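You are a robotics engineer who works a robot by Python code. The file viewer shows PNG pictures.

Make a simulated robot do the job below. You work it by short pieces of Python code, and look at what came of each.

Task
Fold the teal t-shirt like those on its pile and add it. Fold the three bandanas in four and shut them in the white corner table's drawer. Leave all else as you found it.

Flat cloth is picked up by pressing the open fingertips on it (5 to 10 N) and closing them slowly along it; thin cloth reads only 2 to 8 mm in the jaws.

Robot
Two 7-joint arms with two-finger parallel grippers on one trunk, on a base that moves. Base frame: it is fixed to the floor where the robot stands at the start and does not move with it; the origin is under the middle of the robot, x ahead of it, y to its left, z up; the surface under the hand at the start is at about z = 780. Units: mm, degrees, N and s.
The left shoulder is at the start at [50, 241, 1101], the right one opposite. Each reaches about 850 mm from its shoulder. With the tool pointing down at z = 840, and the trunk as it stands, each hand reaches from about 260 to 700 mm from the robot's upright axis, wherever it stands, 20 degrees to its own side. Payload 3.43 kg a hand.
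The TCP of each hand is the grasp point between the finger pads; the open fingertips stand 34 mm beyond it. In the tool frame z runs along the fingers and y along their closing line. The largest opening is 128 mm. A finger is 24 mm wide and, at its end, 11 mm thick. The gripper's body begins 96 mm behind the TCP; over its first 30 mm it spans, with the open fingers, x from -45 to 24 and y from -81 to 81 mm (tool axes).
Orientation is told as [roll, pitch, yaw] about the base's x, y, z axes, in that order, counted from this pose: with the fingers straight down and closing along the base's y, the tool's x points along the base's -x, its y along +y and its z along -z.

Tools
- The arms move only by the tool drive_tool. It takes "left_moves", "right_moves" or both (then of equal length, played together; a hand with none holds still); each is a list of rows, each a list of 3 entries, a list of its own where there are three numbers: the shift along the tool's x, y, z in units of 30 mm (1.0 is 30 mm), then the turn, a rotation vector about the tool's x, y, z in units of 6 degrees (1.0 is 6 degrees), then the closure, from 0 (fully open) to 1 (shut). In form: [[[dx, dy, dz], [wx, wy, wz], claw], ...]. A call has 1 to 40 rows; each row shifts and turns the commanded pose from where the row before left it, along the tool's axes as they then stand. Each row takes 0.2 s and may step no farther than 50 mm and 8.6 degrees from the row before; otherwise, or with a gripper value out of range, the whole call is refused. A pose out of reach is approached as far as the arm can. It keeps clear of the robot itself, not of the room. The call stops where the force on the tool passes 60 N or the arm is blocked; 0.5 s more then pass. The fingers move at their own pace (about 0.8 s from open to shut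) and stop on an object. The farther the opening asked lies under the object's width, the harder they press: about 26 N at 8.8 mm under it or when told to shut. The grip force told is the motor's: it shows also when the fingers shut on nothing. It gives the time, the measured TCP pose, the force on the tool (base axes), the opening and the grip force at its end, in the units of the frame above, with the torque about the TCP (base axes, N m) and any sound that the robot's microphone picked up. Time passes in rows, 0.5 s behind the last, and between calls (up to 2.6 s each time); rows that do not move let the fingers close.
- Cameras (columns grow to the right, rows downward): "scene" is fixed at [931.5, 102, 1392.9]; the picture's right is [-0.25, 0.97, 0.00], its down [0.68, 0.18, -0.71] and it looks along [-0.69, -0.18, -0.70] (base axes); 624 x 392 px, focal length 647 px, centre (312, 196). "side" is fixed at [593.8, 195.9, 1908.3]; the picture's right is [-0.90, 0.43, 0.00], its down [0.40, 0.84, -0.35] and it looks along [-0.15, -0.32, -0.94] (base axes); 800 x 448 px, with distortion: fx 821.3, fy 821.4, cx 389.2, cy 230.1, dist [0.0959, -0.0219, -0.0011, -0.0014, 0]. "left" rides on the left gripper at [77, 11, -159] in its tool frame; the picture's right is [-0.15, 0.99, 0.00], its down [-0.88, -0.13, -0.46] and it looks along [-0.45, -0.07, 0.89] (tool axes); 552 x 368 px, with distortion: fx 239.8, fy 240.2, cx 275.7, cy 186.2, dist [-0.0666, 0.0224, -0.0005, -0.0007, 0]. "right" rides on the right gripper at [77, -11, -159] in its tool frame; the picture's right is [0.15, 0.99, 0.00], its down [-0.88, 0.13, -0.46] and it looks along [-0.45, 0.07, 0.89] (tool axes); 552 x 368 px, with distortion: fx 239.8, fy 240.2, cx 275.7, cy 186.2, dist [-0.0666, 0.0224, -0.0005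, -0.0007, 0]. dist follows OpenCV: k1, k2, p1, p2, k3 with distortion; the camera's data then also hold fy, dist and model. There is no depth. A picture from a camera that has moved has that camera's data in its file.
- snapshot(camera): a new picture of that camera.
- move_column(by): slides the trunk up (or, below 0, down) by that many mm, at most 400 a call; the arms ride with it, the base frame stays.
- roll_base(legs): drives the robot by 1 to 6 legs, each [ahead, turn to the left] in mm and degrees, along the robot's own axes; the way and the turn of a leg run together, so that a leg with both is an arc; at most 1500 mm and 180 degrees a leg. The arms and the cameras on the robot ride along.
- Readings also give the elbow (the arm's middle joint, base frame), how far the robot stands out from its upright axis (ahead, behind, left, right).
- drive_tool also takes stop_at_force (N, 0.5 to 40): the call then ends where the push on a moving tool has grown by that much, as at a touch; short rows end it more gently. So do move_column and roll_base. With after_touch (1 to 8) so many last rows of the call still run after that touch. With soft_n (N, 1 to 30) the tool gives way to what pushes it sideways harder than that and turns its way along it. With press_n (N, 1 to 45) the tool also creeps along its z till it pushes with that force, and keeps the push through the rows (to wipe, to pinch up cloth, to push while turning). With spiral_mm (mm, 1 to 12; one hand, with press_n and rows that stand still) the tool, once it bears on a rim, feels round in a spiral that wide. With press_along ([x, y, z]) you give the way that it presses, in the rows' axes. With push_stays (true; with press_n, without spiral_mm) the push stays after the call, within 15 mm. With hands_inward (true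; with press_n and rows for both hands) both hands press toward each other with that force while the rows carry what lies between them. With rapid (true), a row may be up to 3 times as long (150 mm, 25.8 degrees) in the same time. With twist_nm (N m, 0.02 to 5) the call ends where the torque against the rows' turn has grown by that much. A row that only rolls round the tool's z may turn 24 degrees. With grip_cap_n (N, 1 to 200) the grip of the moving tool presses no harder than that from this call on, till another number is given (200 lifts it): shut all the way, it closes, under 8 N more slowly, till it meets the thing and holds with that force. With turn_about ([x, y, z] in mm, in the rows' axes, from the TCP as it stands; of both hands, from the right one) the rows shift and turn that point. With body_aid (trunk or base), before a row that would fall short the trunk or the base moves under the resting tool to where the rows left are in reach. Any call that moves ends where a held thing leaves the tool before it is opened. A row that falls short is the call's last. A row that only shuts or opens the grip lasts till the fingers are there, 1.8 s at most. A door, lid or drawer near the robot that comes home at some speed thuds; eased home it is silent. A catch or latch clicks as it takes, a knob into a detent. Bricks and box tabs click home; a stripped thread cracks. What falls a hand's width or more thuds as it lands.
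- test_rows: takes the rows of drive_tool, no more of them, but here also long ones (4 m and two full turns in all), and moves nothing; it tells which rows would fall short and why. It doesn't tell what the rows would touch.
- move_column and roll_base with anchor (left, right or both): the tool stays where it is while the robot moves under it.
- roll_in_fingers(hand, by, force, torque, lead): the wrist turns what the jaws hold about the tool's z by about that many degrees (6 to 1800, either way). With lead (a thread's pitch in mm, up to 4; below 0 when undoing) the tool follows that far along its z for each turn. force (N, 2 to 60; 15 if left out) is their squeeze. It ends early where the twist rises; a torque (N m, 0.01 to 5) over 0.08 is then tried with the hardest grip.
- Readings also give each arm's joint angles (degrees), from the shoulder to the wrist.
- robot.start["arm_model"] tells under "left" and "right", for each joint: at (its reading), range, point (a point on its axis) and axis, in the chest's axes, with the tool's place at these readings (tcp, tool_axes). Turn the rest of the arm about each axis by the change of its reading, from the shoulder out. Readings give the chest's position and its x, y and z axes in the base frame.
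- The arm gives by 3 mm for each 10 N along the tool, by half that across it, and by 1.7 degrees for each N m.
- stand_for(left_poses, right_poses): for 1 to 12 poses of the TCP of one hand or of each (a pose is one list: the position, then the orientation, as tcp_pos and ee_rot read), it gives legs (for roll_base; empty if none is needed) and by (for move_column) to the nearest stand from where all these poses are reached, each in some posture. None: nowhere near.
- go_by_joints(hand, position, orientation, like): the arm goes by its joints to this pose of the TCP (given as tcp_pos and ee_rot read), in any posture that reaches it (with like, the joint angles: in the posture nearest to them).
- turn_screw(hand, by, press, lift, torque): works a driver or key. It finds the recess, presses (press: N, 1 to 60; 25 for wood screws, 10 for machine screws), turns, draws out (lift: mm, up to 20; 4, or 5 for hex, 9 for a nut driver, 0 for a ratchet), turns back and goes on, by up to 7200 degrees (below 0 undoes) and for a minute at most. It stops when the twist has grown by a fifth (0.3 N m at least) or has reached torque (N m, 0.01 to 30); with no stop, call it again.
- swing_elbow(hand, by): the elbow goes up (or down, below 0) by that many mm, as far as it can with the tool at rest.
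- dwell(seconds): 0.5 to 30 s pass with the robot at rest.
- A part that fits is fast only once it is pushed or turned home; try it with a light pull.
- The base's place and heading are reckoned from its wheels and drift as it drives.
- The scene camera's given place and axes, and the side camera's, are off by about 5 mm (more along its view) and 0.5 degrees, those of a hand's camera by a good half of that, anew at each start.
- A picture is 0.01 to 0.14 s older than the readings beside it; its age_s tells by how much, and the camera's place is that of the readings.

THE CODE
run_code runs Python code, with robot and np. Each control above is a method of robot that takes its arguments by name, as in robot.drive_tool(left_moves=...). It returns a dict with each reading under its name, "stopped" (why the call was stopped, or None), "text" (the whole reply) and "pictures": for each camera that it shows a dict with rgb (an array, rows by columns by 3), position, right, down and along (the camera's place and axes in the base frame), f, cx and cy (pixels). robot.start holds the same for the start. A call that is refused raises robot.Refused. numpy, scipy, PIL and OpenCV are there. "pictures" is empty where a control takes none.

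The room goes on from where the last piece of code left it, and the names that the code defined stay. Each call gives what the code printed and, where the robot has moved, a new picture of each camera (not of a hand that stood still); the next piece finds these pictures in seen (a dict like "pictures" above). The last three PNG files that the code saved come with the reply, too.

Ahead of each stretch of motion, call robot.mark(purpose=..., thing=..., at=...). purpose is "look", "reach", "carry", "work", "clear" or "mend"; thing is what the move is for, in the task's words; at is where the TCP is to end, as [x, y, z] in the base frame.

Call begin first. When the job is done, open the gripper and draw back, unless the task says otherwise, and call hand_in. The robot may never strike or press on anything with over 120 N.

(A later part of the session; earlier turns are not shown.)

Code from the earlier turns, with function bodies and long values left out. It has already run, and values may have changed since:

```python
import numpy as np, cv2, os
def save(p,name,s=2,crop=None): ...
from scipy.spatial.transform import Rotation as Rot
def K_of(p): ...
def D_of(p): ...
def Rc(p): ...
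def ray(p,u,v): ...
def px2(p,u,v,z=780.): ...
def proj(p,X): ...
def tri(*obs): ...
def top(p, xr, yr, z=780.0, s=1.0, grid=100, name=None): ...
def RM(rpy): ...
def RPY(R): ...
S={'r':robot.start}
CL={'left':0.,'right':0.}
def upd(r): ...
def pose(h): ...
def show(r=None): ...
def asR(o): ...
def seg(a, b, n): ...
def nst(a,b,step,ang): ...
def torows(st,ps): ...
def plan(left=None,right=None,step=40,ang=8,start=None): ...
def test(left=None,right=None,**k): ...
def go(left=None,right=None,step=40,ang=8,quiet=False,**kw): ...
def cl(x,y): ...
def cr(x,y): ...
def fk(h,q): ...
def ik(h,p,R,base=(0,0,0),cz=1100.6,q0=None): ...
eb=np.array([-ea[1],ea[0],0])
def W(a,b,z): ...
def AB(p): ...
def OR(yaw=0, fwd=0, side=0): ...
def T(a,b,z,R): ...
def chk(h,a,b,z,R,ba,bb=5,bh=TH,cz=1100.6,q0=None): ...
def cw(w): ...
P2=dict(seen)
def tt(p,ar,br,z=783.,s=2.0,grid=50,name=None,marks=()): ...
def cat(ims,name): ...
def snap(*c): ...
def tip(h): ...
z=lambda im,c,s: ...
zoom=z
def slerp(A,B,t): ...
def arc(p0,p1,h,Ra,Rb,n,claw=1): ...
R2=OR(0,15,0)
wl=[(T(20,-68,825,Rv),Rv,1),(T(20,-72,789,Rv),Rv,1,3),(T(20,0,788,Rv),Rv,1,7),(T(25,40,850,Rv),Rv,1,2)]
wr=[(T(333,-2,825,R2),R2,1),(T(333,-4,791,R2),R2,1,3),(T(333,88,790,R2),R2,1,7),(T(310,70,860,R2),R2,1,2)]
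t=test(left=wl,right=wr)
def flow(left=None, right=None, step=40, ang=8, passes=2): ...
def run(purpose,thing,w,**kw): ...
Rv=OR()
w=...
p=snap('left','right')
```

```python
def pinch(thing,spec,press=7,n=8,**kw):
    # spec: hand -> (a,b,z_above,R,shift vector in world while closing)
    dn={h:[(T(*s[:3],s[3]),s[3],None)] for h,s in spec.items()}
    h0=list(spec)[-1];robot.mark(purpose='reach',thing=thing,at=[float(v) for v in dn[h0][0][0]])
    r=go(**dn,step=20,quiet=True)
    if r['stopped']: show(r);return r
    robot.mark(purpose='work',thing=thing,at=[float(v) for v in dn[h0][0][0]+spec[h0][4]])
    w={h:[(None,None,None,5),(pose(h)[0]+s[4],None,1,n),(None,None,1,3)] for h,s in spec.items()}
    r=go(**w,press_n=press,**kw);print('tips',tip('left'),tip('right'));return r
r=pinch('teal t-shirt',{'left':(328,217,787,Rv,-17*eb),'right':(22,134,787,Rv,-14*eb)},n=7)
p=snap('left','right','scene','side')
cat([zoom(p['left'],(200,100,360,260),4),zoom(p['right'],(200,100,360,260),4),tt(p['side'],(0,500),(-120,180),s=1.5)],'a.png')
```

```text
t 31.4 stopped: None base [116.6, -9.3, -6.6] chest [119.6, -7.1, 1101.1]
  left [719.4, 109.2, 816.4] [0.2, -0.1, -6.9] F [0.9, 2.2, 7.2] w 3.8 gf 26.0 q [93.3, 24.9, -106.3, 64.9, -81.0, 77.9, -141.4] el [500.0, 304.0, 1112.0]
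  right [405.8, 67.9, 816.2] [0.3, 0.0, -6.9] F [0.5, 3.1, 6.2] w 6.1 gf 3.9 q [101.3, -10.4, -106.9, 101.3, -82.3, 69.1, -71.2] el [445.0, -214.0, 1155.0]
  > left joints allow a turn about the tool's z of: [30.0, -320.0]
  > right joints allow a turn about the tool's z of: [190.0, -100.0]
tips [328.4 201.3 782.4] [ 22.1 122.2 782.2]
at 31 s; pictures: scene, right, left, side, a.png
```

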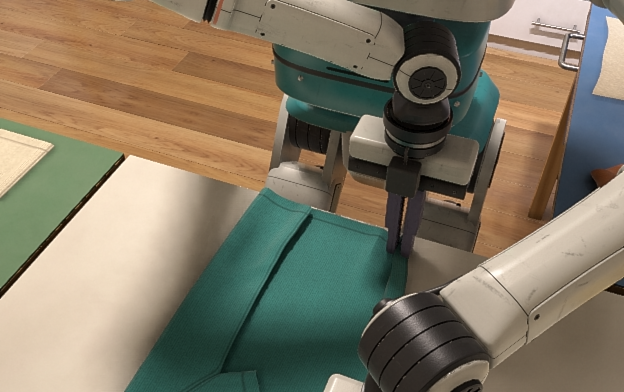

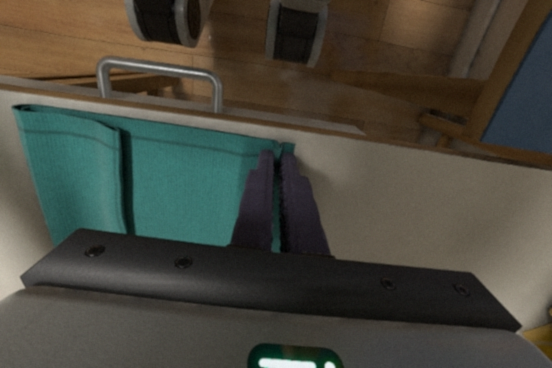

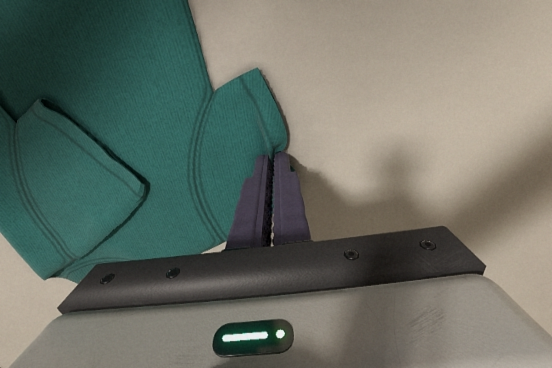

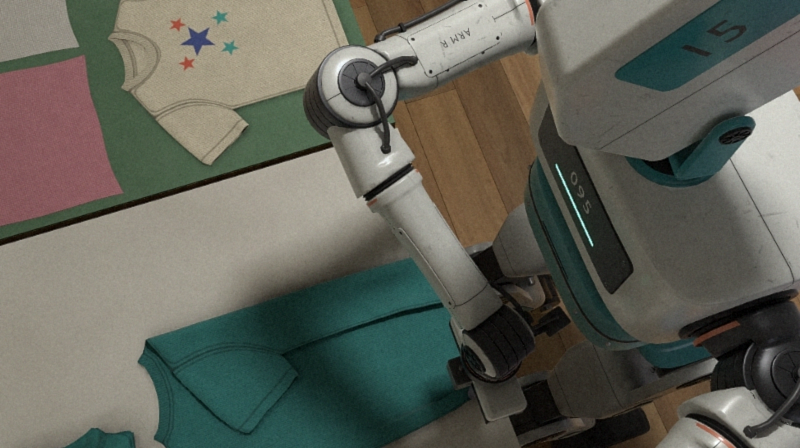

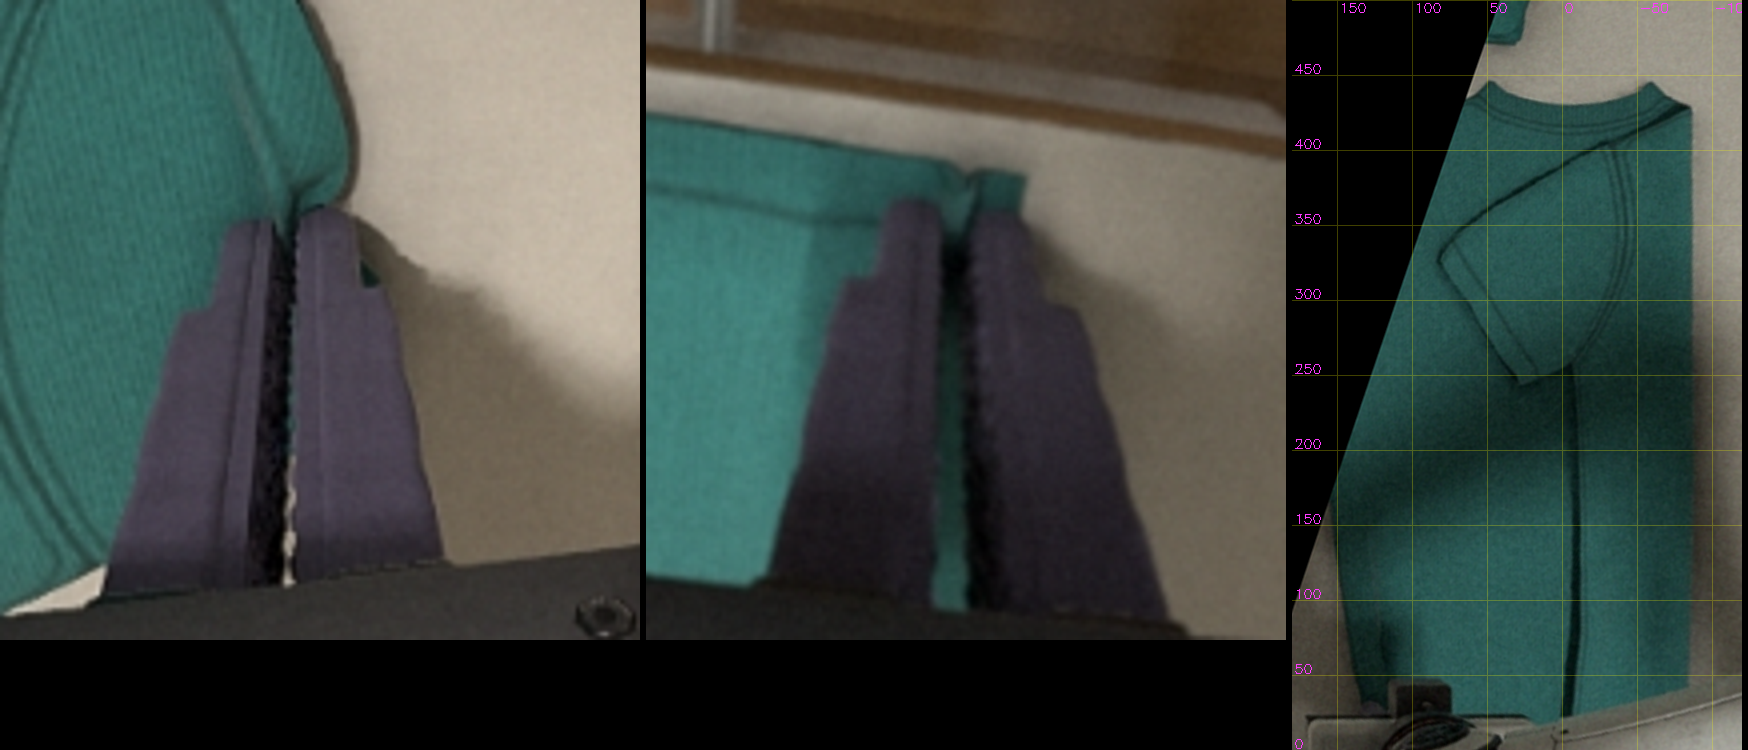

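```python
wl=arc(tip('left'),(328,-20,799),85,pose('left')[1],OR(0,14,0),16)
wr=arc(tip('right'),(22,46,794),32,pose('right')[1],OR(0,0,10),16)
r=run('work','teal t-shirt',dict(left=wl,right=wr))
p=snap('left','right','scene','side')
cat([tt(p['left'],(150,470),(-130,130),z=788,s=2.4,grid=20),tt(p['right'],(-20,150),(-130,130),z=788,s=2.4,grid=20),tt(p['side'],(0,500),(-120,180),s=1.5)],'a.png')
```

```text
t 35.1 stopped: None base [116.6, -9.3, -6.6] chest [120.5, -7.1, 1101.3]
  left [682.8, -109.8, 829.2] [-0.4, -13.8, -6.9] F [-0.4, 0.1, 0.0] w 3.8 gf 25.8 q [95.0, -1.1, -107.4, 63.1, -90.1, 70.3, -114.6] el [503.0, 165.0, 1122.0]
  right [395.9, -14.5, 824.7] [9.4, 0.2, -6.9] F [-0.2, -0.3, 2.1] w 3.8 gf 26.3 q [102.0, 11.7, -108.6, 123.6, -92.3, 61.2, -68.8] el [436.0, -333.0, 1159.0]
  > left joints allow a turn about the tool's z of: [50.0, -280.0]
  > right joints allow a turn about the tool's z of: [240.0, -100.0]
tips [326.8 -20.8 796.2] [ 22.2  44.6 791.2]
at 35 s; pictures: scene, right, left, side, a.png
```

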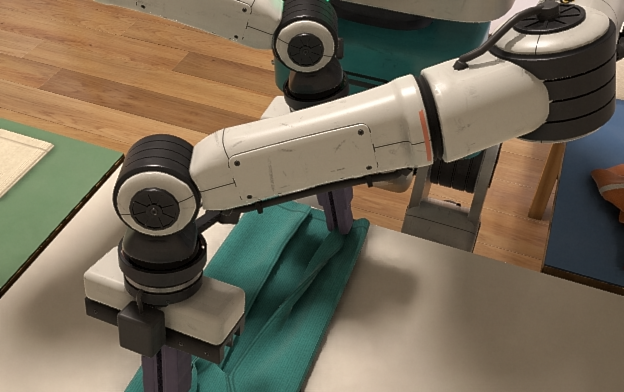

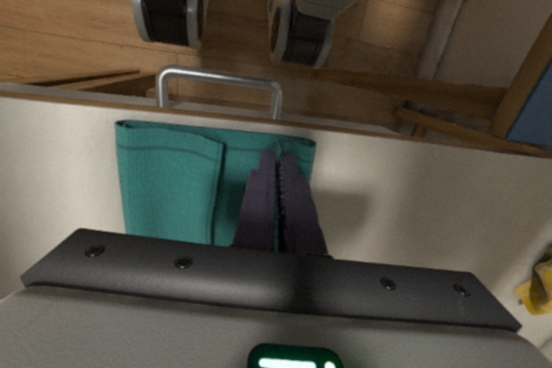

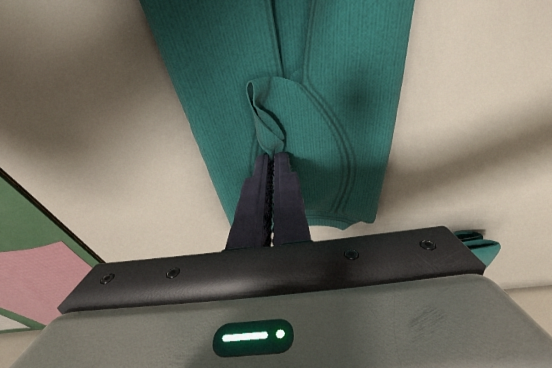

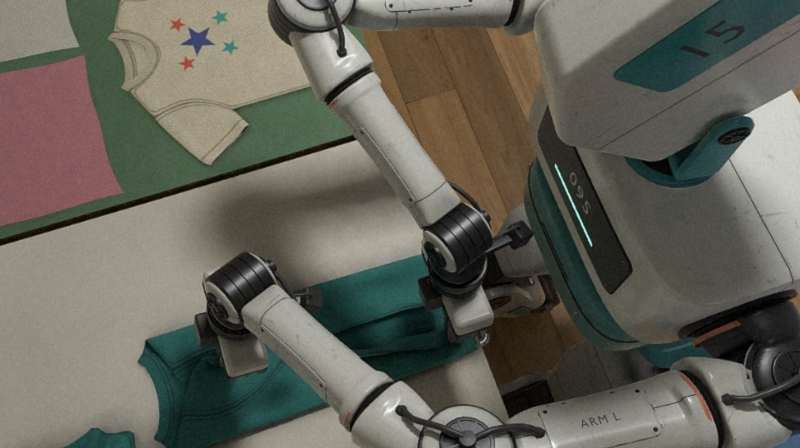

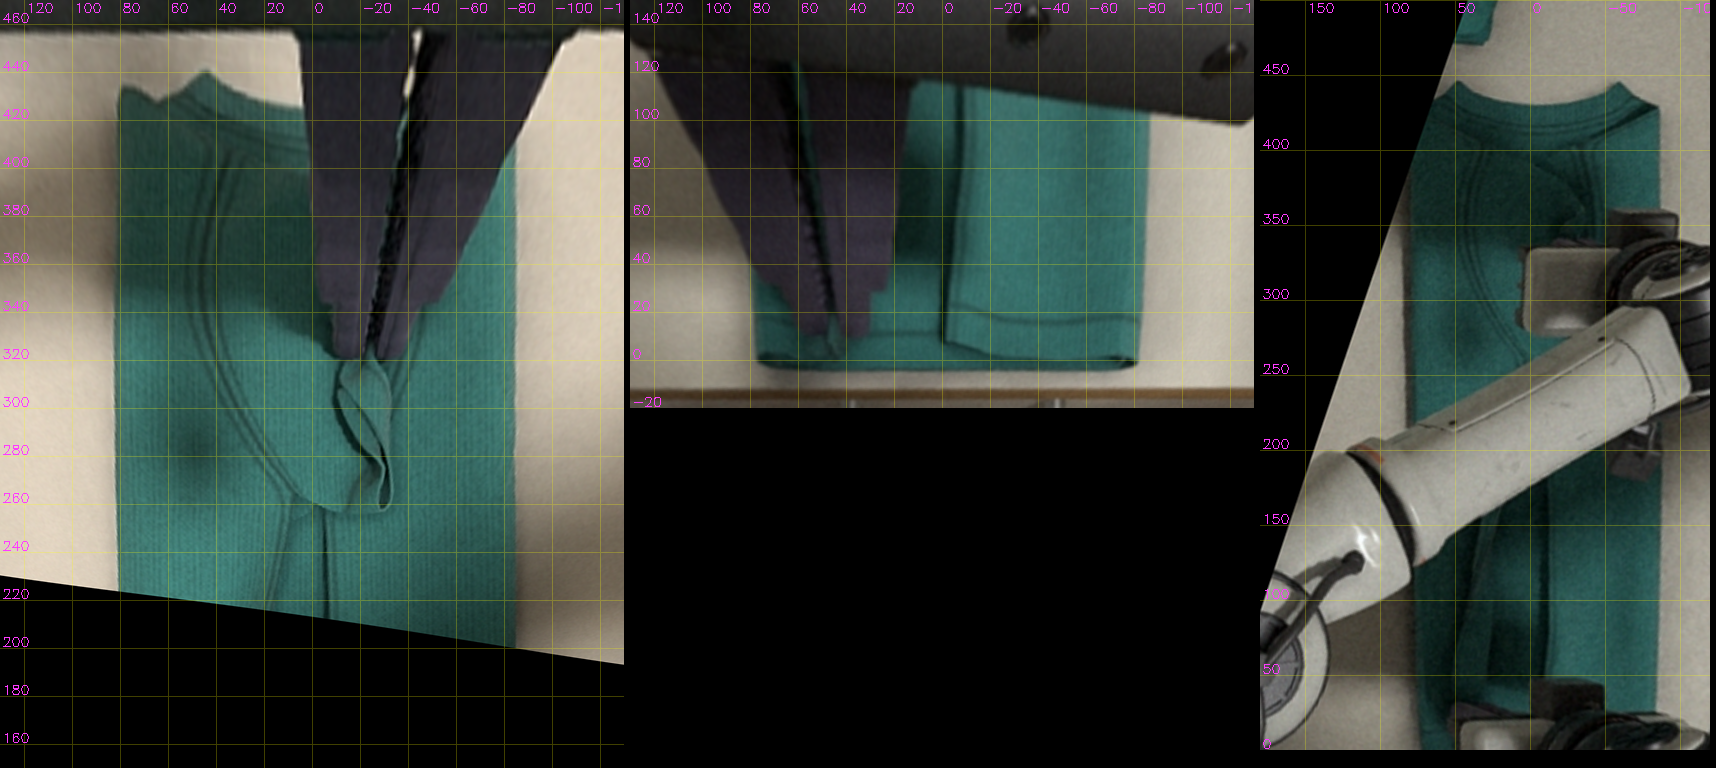

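```python
RL=OR(0,15,-8);RR=OR(0,0,-10)
wl=[(T(328,-30,798,RL),RL,cw(22),3),(T(330,-32,797,RL),RL,cw(24),2),(T(333,-98,796,RL),RL,cw(24),7),(T(335,-80,865,OR(0,15,-8)),OR(0,15,-8),cw(40),3)]
wr=[(T(22,36,794,RR),RR,cw(20),3),(T(22,34,793,RR),RR,cw(22),2),(T(20,-8,793.5,RR),RR,cw(22),7),(T(25,-70,870,Rv),Rv,cw(40),3)]
r=run('clear','teal t-shirt',dict(left=wl,right=wr))
p=snap('left','right','scene','side')
cat([tt(p['left'],(150,470),(-130,130),z=788,s=2.4,grid=20),tt(p['right'],(-20,150),(-130,130),z=788,s=2.4,grid=20),tt(p['side'],(0,500),(-120,180),s=1.5)],'a.png')
```

```text
t 38.8 stopped: None base [116.6, -9.2, -6.6] chest [120.4, -7.2, 1100.2]
  left [683.8, -165.3, 897.5] [-8.3, -14.6, -4.9] F [-0.1, -0.7, -0.4] w 39.4 gf 0.0 q [98.5, -5.1, -100.2, 56.7, -86.3, 71.5, -116.6] el [495.0, 143.0, 1142.0]
  right [383.8, -124.4, 902.9] [0.4, -0.3, -7.2] F [0.8, 0.2, 0.1] w 40.3 gf 0.0 q [115.0, 29.3, -103.9, 134.0, -75.1, 74.1, -79.6] el [379.0, -417.0, 1214.0]
  > left joints allow a turn about the tool's z of: [50.0, -290.0]
  > right joints allow a turn about the tool's z of: [310.0, -90.0]
tips [335.1 -80.2 864.9] [ 23.9 -71.3 868.9]
at 39 s; pictures: scene, right, left, side, a.png
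```

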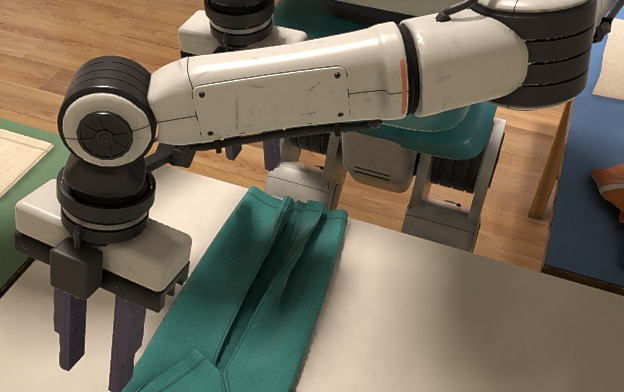

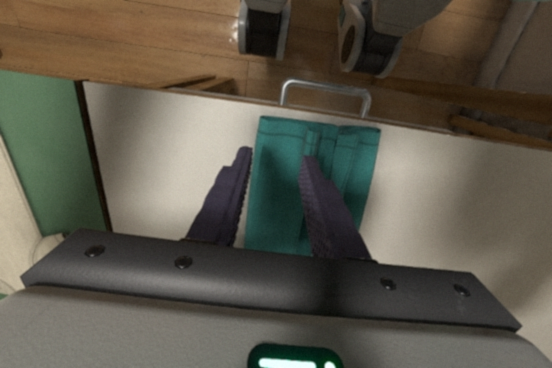

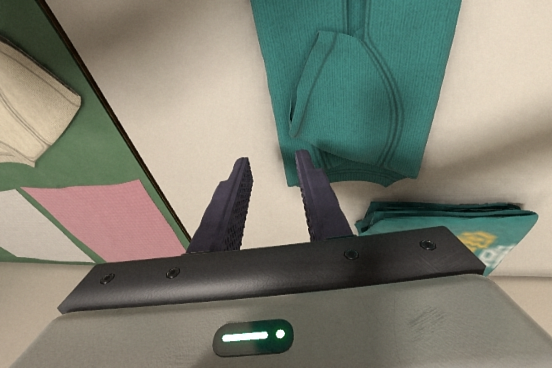

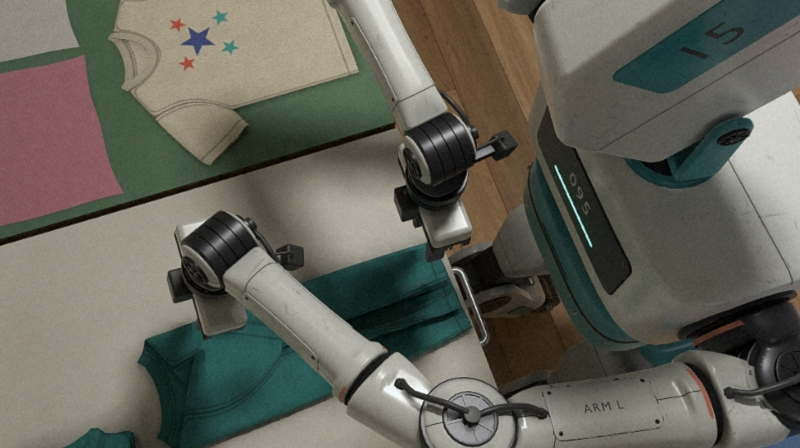

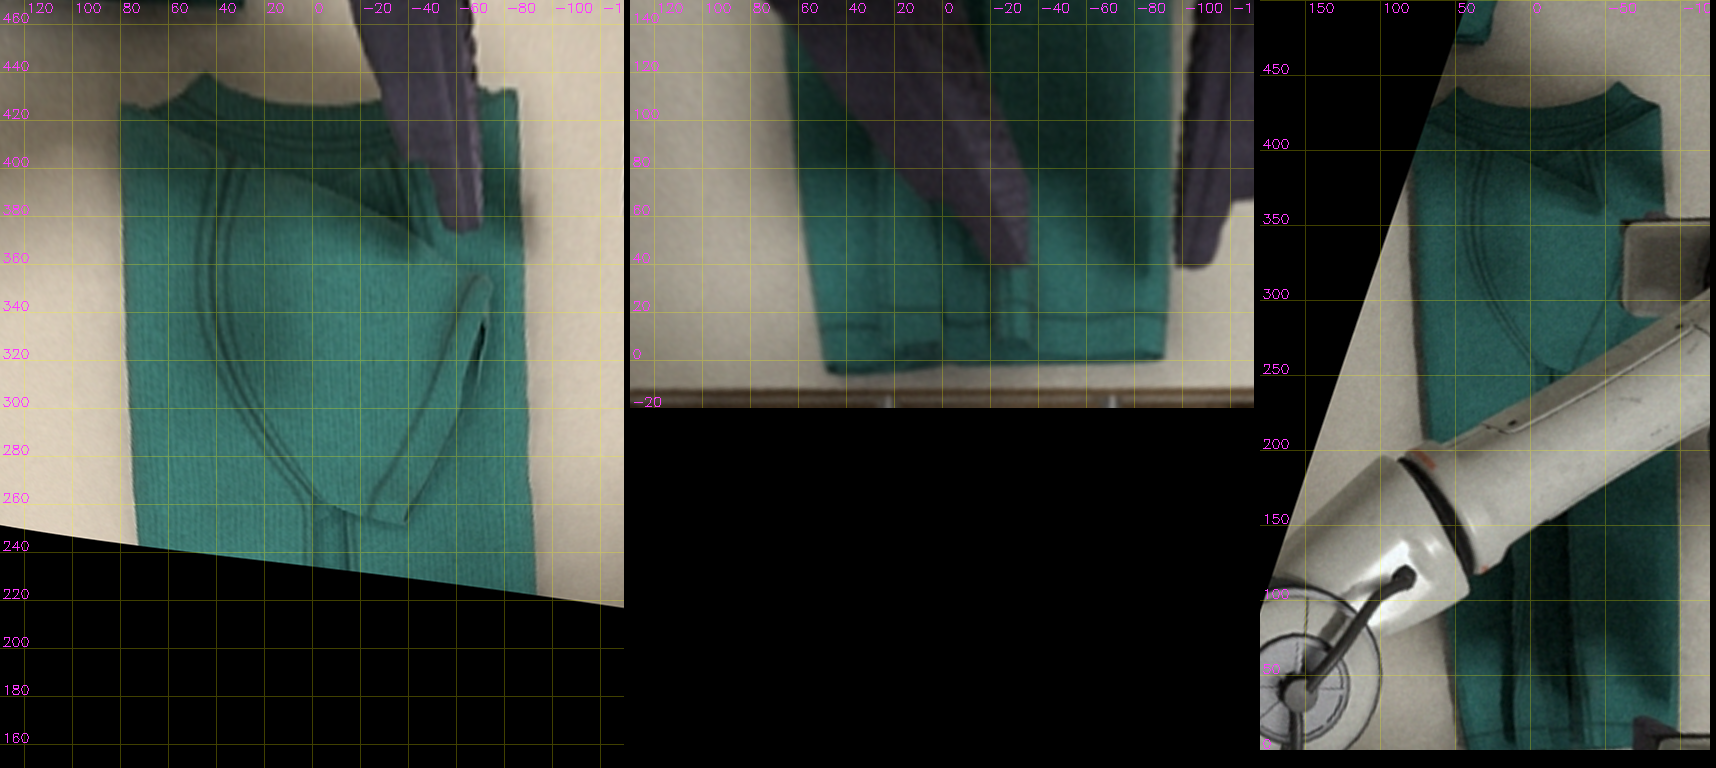

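```python
cat([zoom(seen['scene'],(200,170,380,370),5),zoom(seen['right'],(240,100,400,260),6)],'a.png')
cat([zoom(seen['side'],(330,230,500,380),7)],'b.png')
```

```text
at 39 s; pictures: a.png, b.png
```

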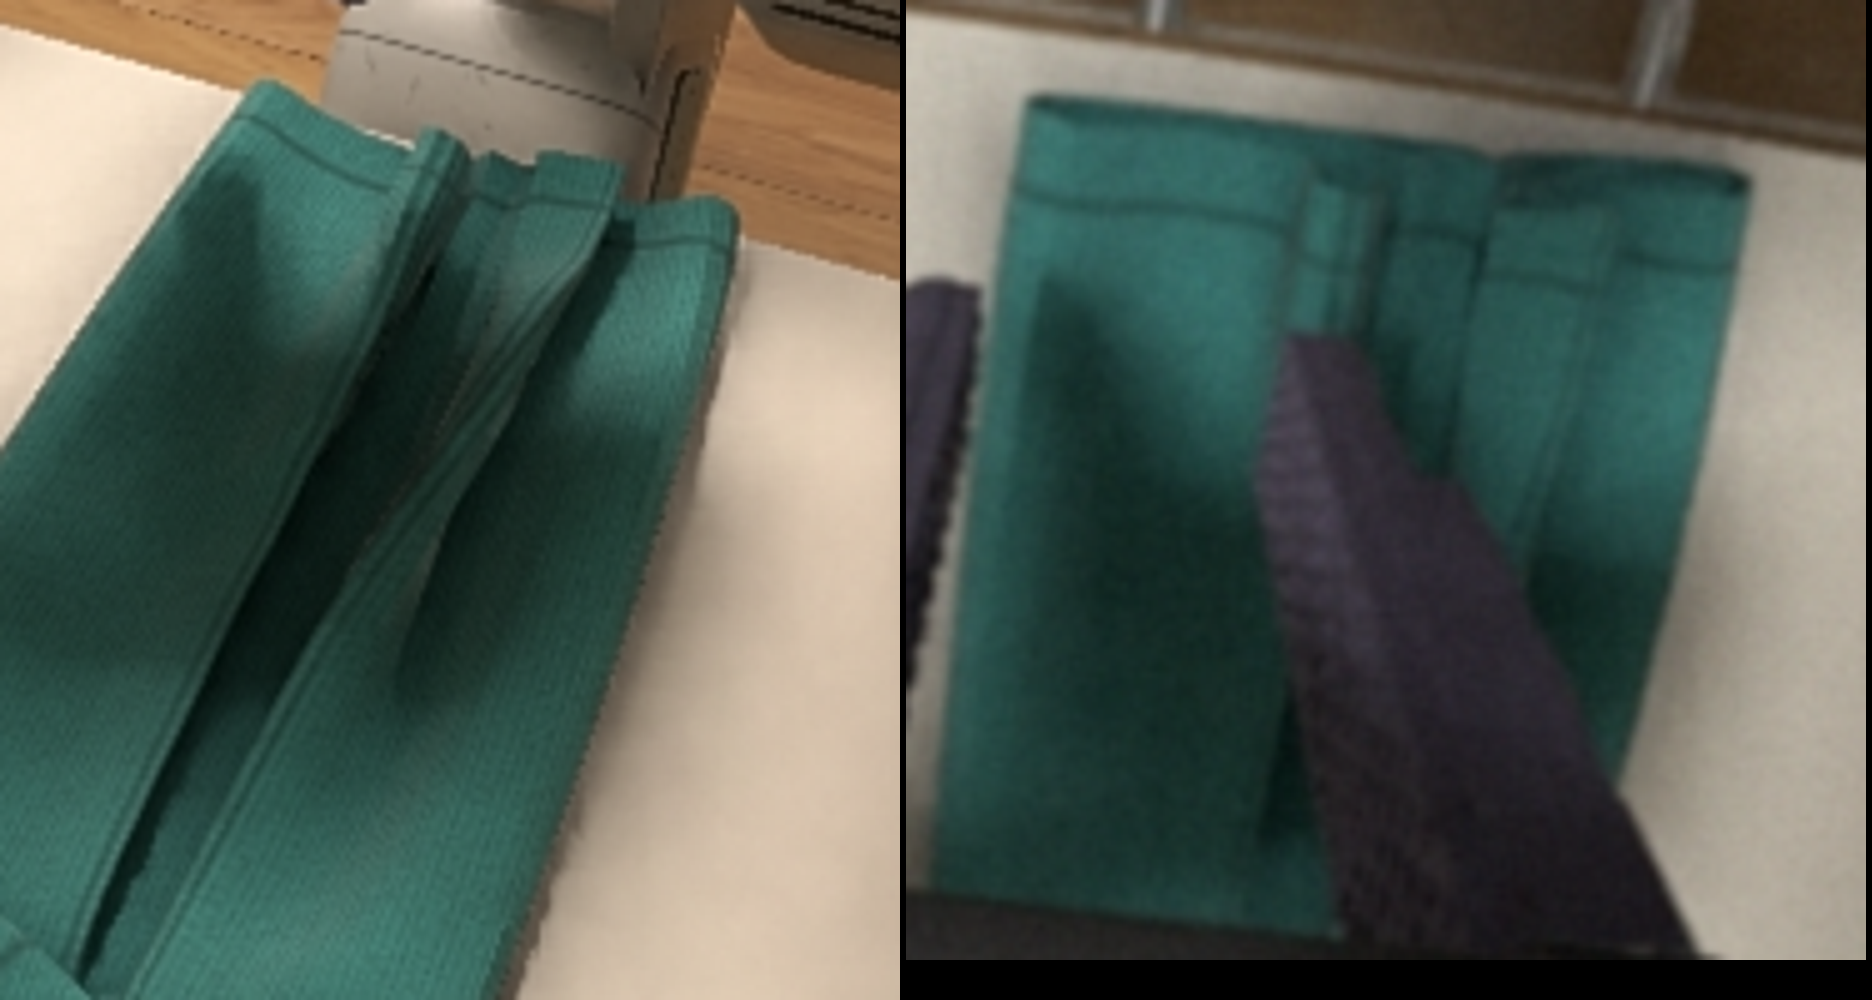

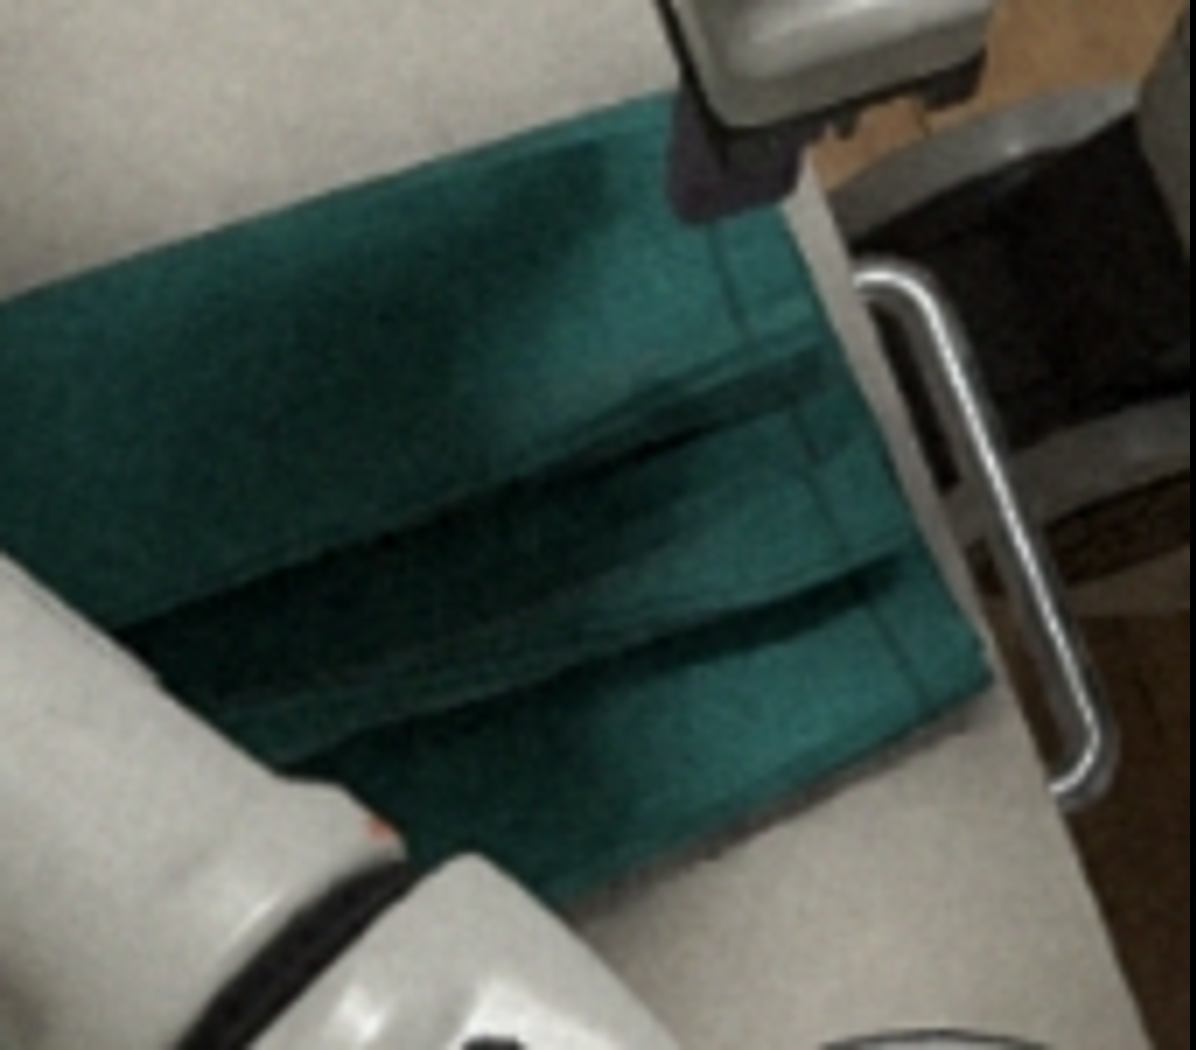

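```python
w=flow(right=[(T(24,-6,825,Rv),Rv,cw(78),4),(T(24,-5,792,Rv),Rv,cw(78),3)])
r=run('mend','teal t-shirt',w,quiet=True)
p0=pose('right')[0]
r=go(right=[(None,None,None,5),(p0+4*eb,None,cw(102),6),(None,None,None,1)],press_n=5);print(tip('right'))
p=snap('right','scene')
cat([zoom(p['scene'],(200,170,380,370),4),tt(p['right'],(-20,150),(-130,130),z=788,s=3.5,grid=20)],'a.png')
```

```text
tips [335.2 -80.4 864.8] [ 24.3  -4.6 791.7]
t 43.4 stopped: None base [116.6, -9.3, -6.6] chest [120.5, -7.2, 1100.4]
  left [683.7, -165.5, 897.4] [-8.3, -14.7, -5.0] F [-0.1, -1.2, -0.4] w 39.4 gf 0.1 q [98.5, -5.2, -100.3, 56.7, -86.3, 71.5, -116.6] el [495.0, 143.0, 1142.0]
  right [392.9, -54.3, 819.2] [-0.1, 0.1, -7.1] F [-0.5, -1.8, 3.5] w 102.1 gf 0.3 q [104.8, 10.8, -111.2, 123.5, -87.4, 66.9, -70.3] el [434.0, -328.0, 1172.0]
  > right joints allow a turn about the tool's z of: [240.0, -100.0]
[ 24.1  -0.9 785.2]
at 43 s; pictures: scene, right, side, a.png
```

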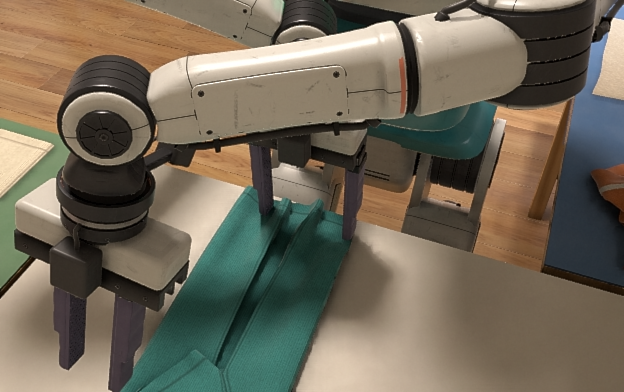

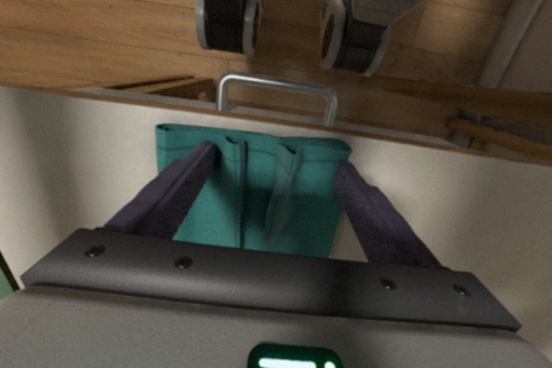

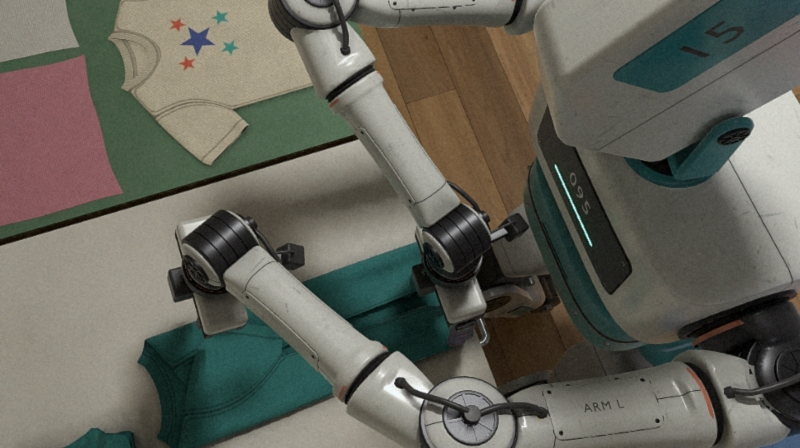

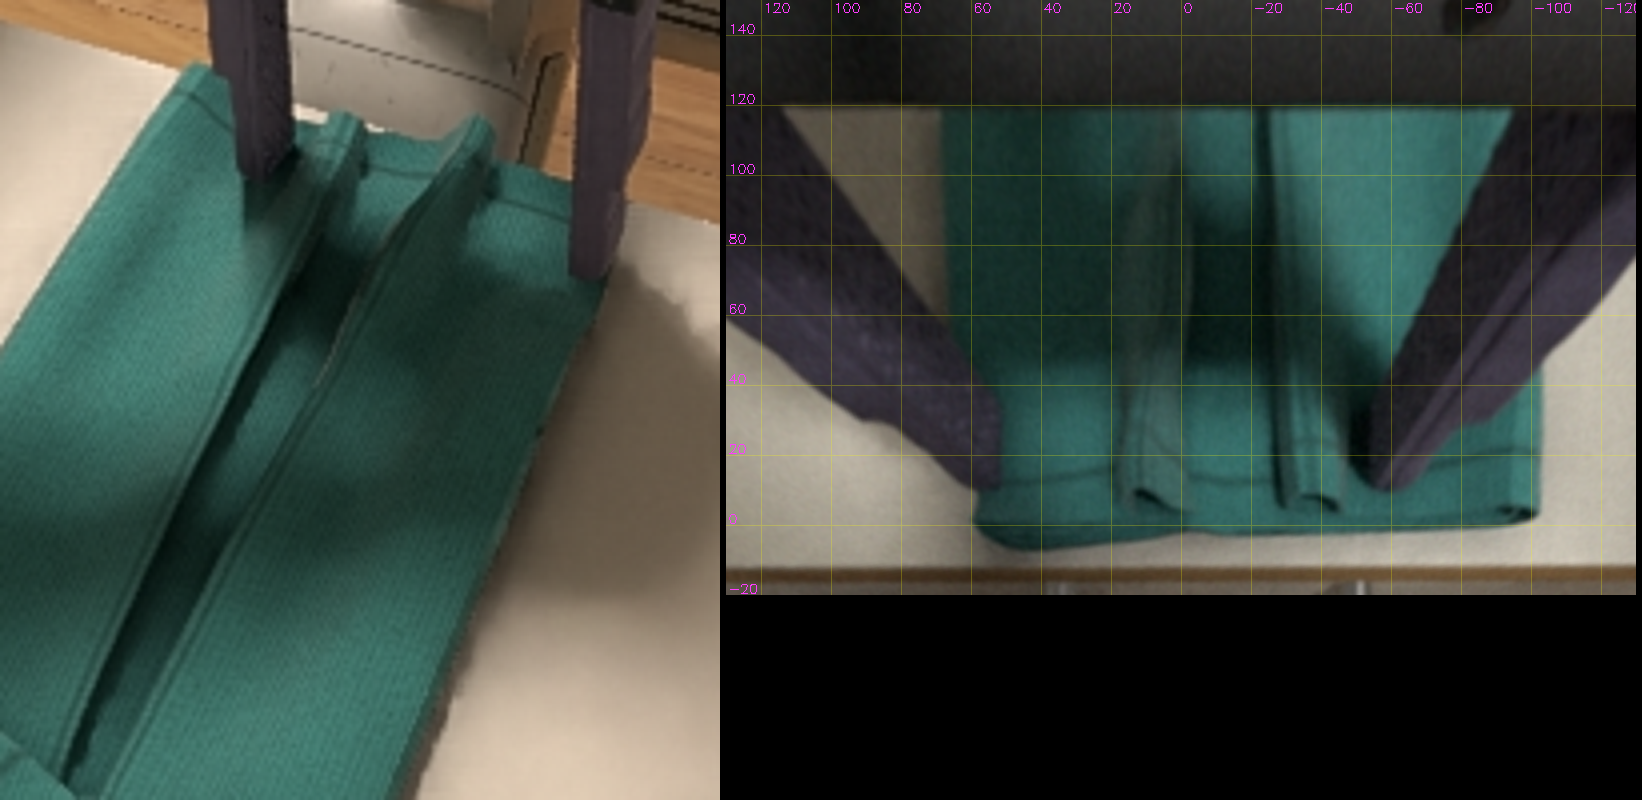

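```python
w=dict(right=[(T(22,-3,797,Rv),Rv,cw(102),2),(T(20,-12,796,Rv),Rv,cw(70),3),(T(20,-13,794,Rv),Rv,cw(16),7),(T(20,-13,794,Rv),Rv,cw(16),1),(T(20,-13,784,Rv),Rv,cw(16),3),(T(20,-13,784,Rv),Rv,cw(16),2),(T(24,-20,815,Rv),Rv,cw(16),2),(T(40,-120,880,Rv),Rv,cw(40),3)])
r=run('mend','teal t-shirt',w)
p=snap('right','scene')
cat([zoom(p['scene'],(200,170,380,370),4),tt(p['right'],(-20,150),(-130,130),z=788,s=3.5,grid=20)],'a.png')
```

```text
t 49.9 stopped: None base [116.6, -9.3, -6.6] chest [120.7, -6.9, 1100.5]
  left [684.0, -165.1, 897.2] [-8.3, -14.6, -4.9] F [1.3, -0.2, 0.2] w 39.4 gf 0.0 q [98.5, -5.1, -100.3, 56.8, -86.3, 71.5, -116.6] el [495.0, 143.0, 1142.0]
  right [394.3, -174.0, 913.5] [0.3, 0.2, -6.7] F [-0.4, -0.5, -0.8] w 40.3 gf 0.0 q [117.1, 40.7, -105.8, 135.3, -73.5, 77.2, -90.3] el [340.0, -465.0, 1209.0]
  > right joints allow a turn about the tool's z of: [290.0, -80.0]
tips [335.3 -80.  864.6] [  40.  -119.3  879.5]
at 50 s; pictures: scene, right, side, a.png
```

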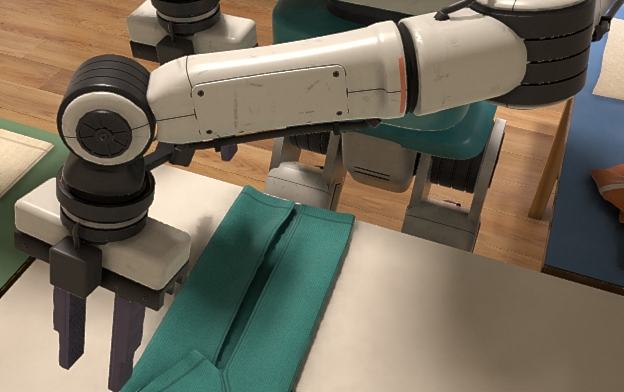

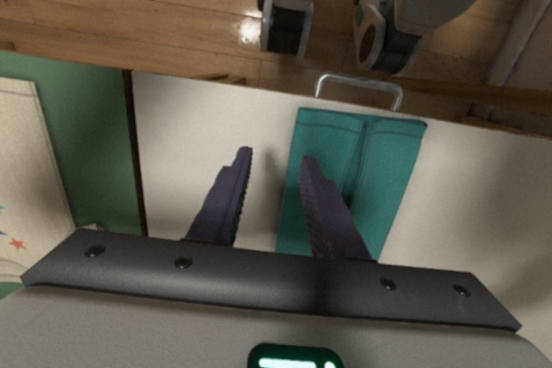

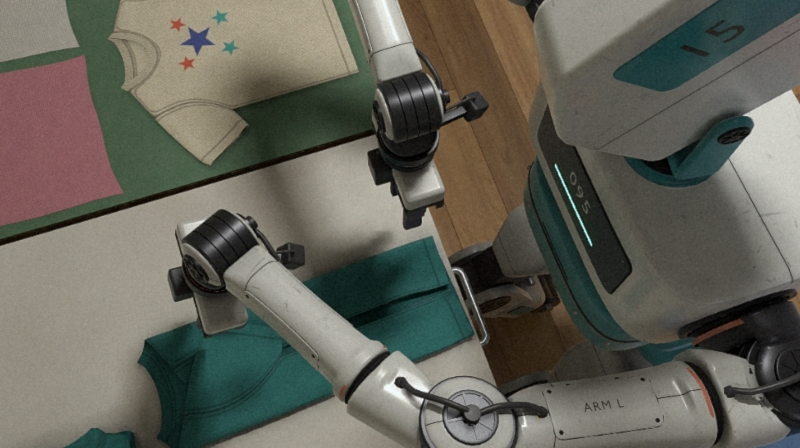

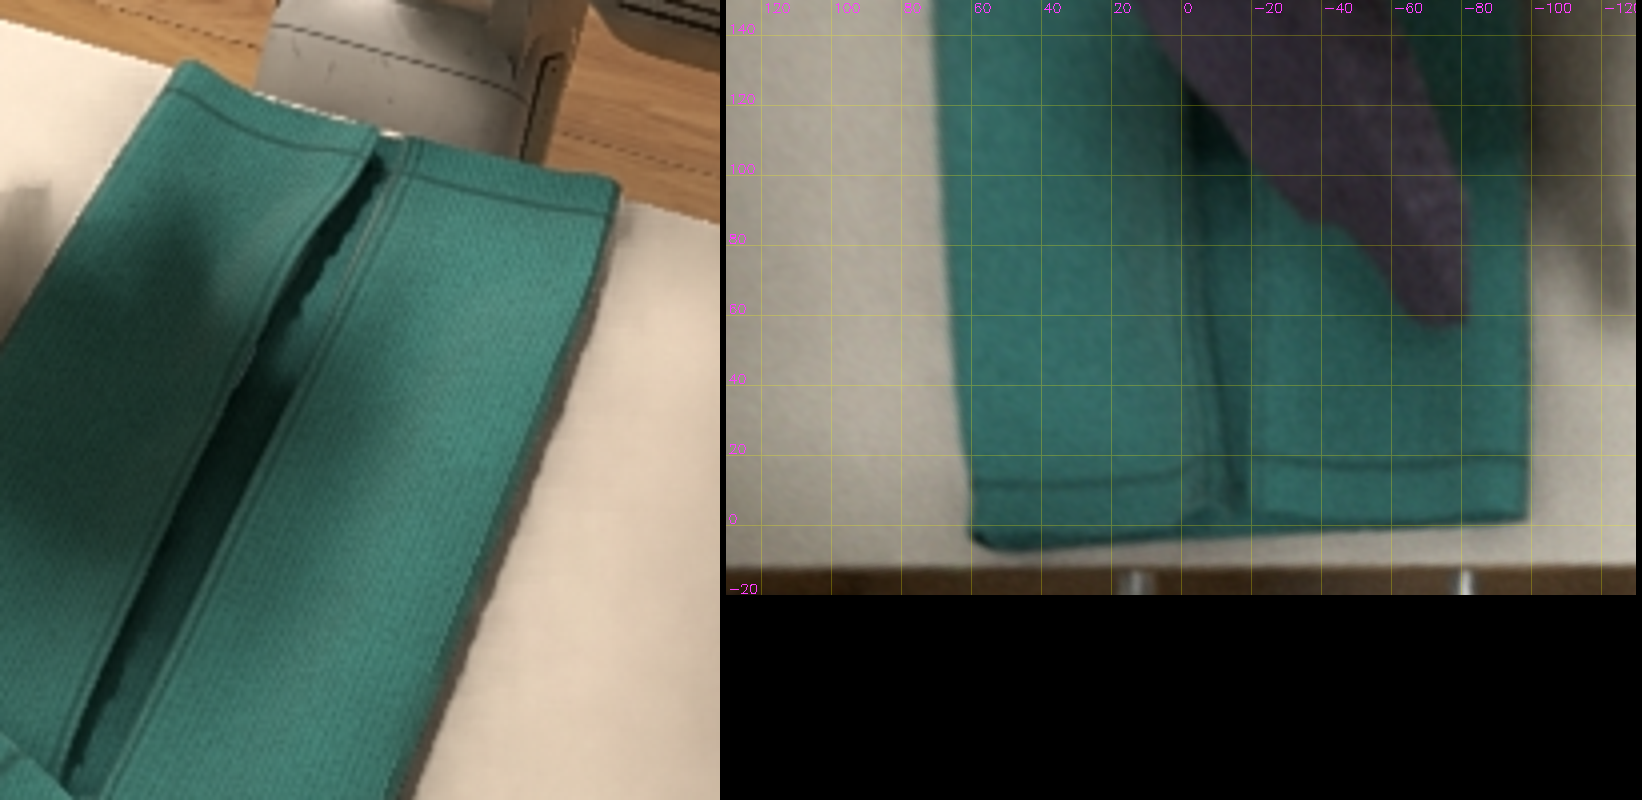

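```python
cat([tt(P2['left'],(430,690),(-20,270),z=820,s=3,grid=20),tt(seen['side'],(330,500),(-120,100),z=785,s=3.5,grid=20)],'a.png')
for ba in(-250,-215):
  print(ba)
  q=chk('left',392,58,788,OR(90,0,-16),ba,12);chk('left',60,45,800,OR(90,0,-16),ba,12,q0=q)
  q=chk('right',392,-66,788,OR(-90,0,16),ba,12);chk('right',60,-79,800,OR(-90,0,16),ba,12,q0=q)
print(AB(S['r']['chest position']))
```

```text
-250
left (392, 58, 788) err 0.0 [ 84.  -1. -85.  22. -82.  80. -69.] elbow [358. 217. -31.] wrist [642. 121. -53.]
left (60, 45, 800) err 0.0 [  82.   36.  -91.  130. -100.   74.    4.] elbow [309. 408. -39.] wrist [310. 108. -41.]
right (392, -66, 788) err 0.0 [  88.    5. -104.   29.  -63.   76.  -70.] elbow [ 360. -250.  -14.] wrist [ 642. -152.  -53.]
right (60, -79, 800) err 0.0 [  92.   48. -102.  134.  -95.   66.   -4.] elbow [ 271. -460.    5.] wrist [ 310. -165.  -41.]
-215
left (392, 58, 788) err 0.0 [ 83.  12. -86.  49. -84.  78. -55.] elbow [355. 284. -36.] wrist [607. 121. -53.]
left (60, 45, 800) err 0.0 [  76.   36.  -87.  136. -104.   79.   10.] elbow [306. 406. -62.] wrist [275. 108. -41.]
right (392, -66, 788) err 0.0 [  92.   15. -107.   52.  -64.   69.  -59.] elbow [ 354. -304.    5.] wrist [ 607. -152.  -53.]
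right (60, -79, 800) err 0.0 [  96.   48. -107.  141.  -98.   63.    3.] elbow [ 270. -460.   19.] wrist [ 275. -165.  -41.]
[-251.8   13.  1100.5]
at 50 s; pictures: a.png
```

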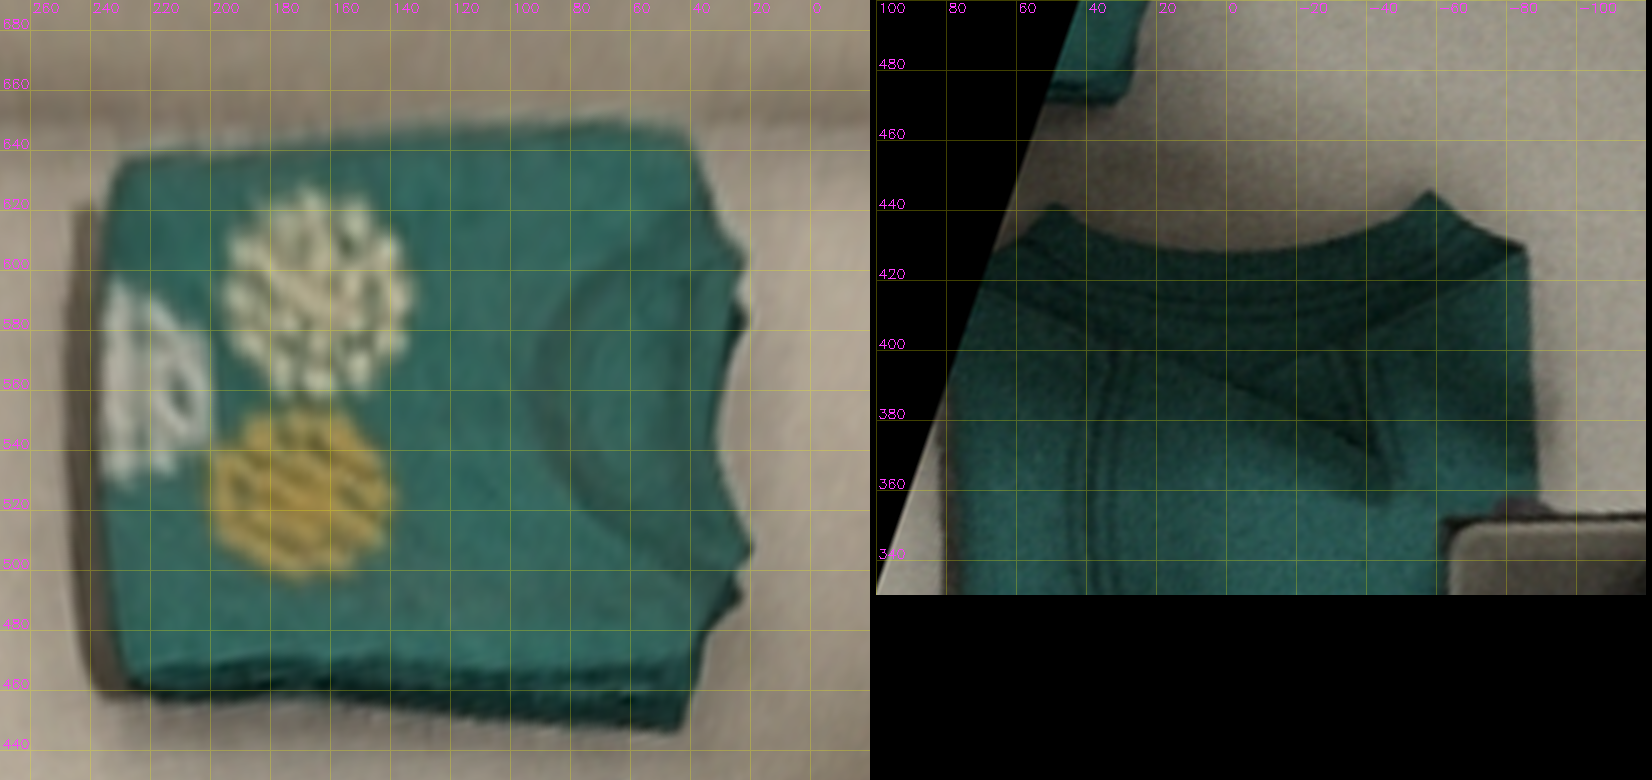

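```python
robot.mark(purpose="reach",thing="teal t-shirt",at=list(T(392,-66,820,OR(-90,0,17))))
r=upd(robot.roll_base(legs=[[27,0]]));print(AB(r['chest position']))
RLs=OR(92,0,-17);RRs=OR(-88,0,17)
w=flow(left=[(T(340,110,875,OR(45,8,-14)),OR(45,8,-14),cw(38)),(T(388,75,850,OR(85,0,-17)),OR(85,0,-17),cw(38)),(T(390,57,818,RLs),RLs,cw(38))],
       right=[(T(190,-150,880,OR(-45,0,8)),OR(-45,0,8),cw(38)),(T(385,-90,850,OR(-82,0,17)),OR(-82,0,17),cw(38)),(T(394,-65,818,RRs),RRs,cw(38))])
r=run('reach','teal t-shirt',w)
p=snap('left','right')
cat([tt(p['left'],(300,480),(-120,130),z=786,s=3.4,grid=20),tt(p['right'],(300,480),(-120,130),z=786,s=3.4,grid=20)],'a.png')
```

```text
[-225.1   12.9 1100.5]
t 54.3 stopped: None base [152.0, -10.2, -6.7] chest [147.2, -10.3, 1100.6]
  left [764.5, -31.2, 850.0] [0.8, 17.1, 85.4] F [0.5, 2.2, 0.7] w 39.4 gf 0.0 q [90.4, 10.2, -97.6, 45.1, -69.8, 75.6, -55.7] el [536.0, 221.0, 1100.0]
  right [751.0, -172.6, 850.5] [0.6, 16.8, -94.6] F [-1.1, -1.6, 0.6] w 37.1 gf 0.2 q [94.3, 13.5, -107.3, 46.6, -60.6, 72.9, -64.2] el [465.0, -346.0, 1117.0]
  > left joints allow a turn about the tool's z of: [110.0, -230.0]
  > right joints allow a turn about the tool's z of: [250.0, -110.0]
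tips [390.1  57.3 817.5] [394.  -64.8 818. ]
at 54 s; pictures: scene, right, left, side, a.png
```

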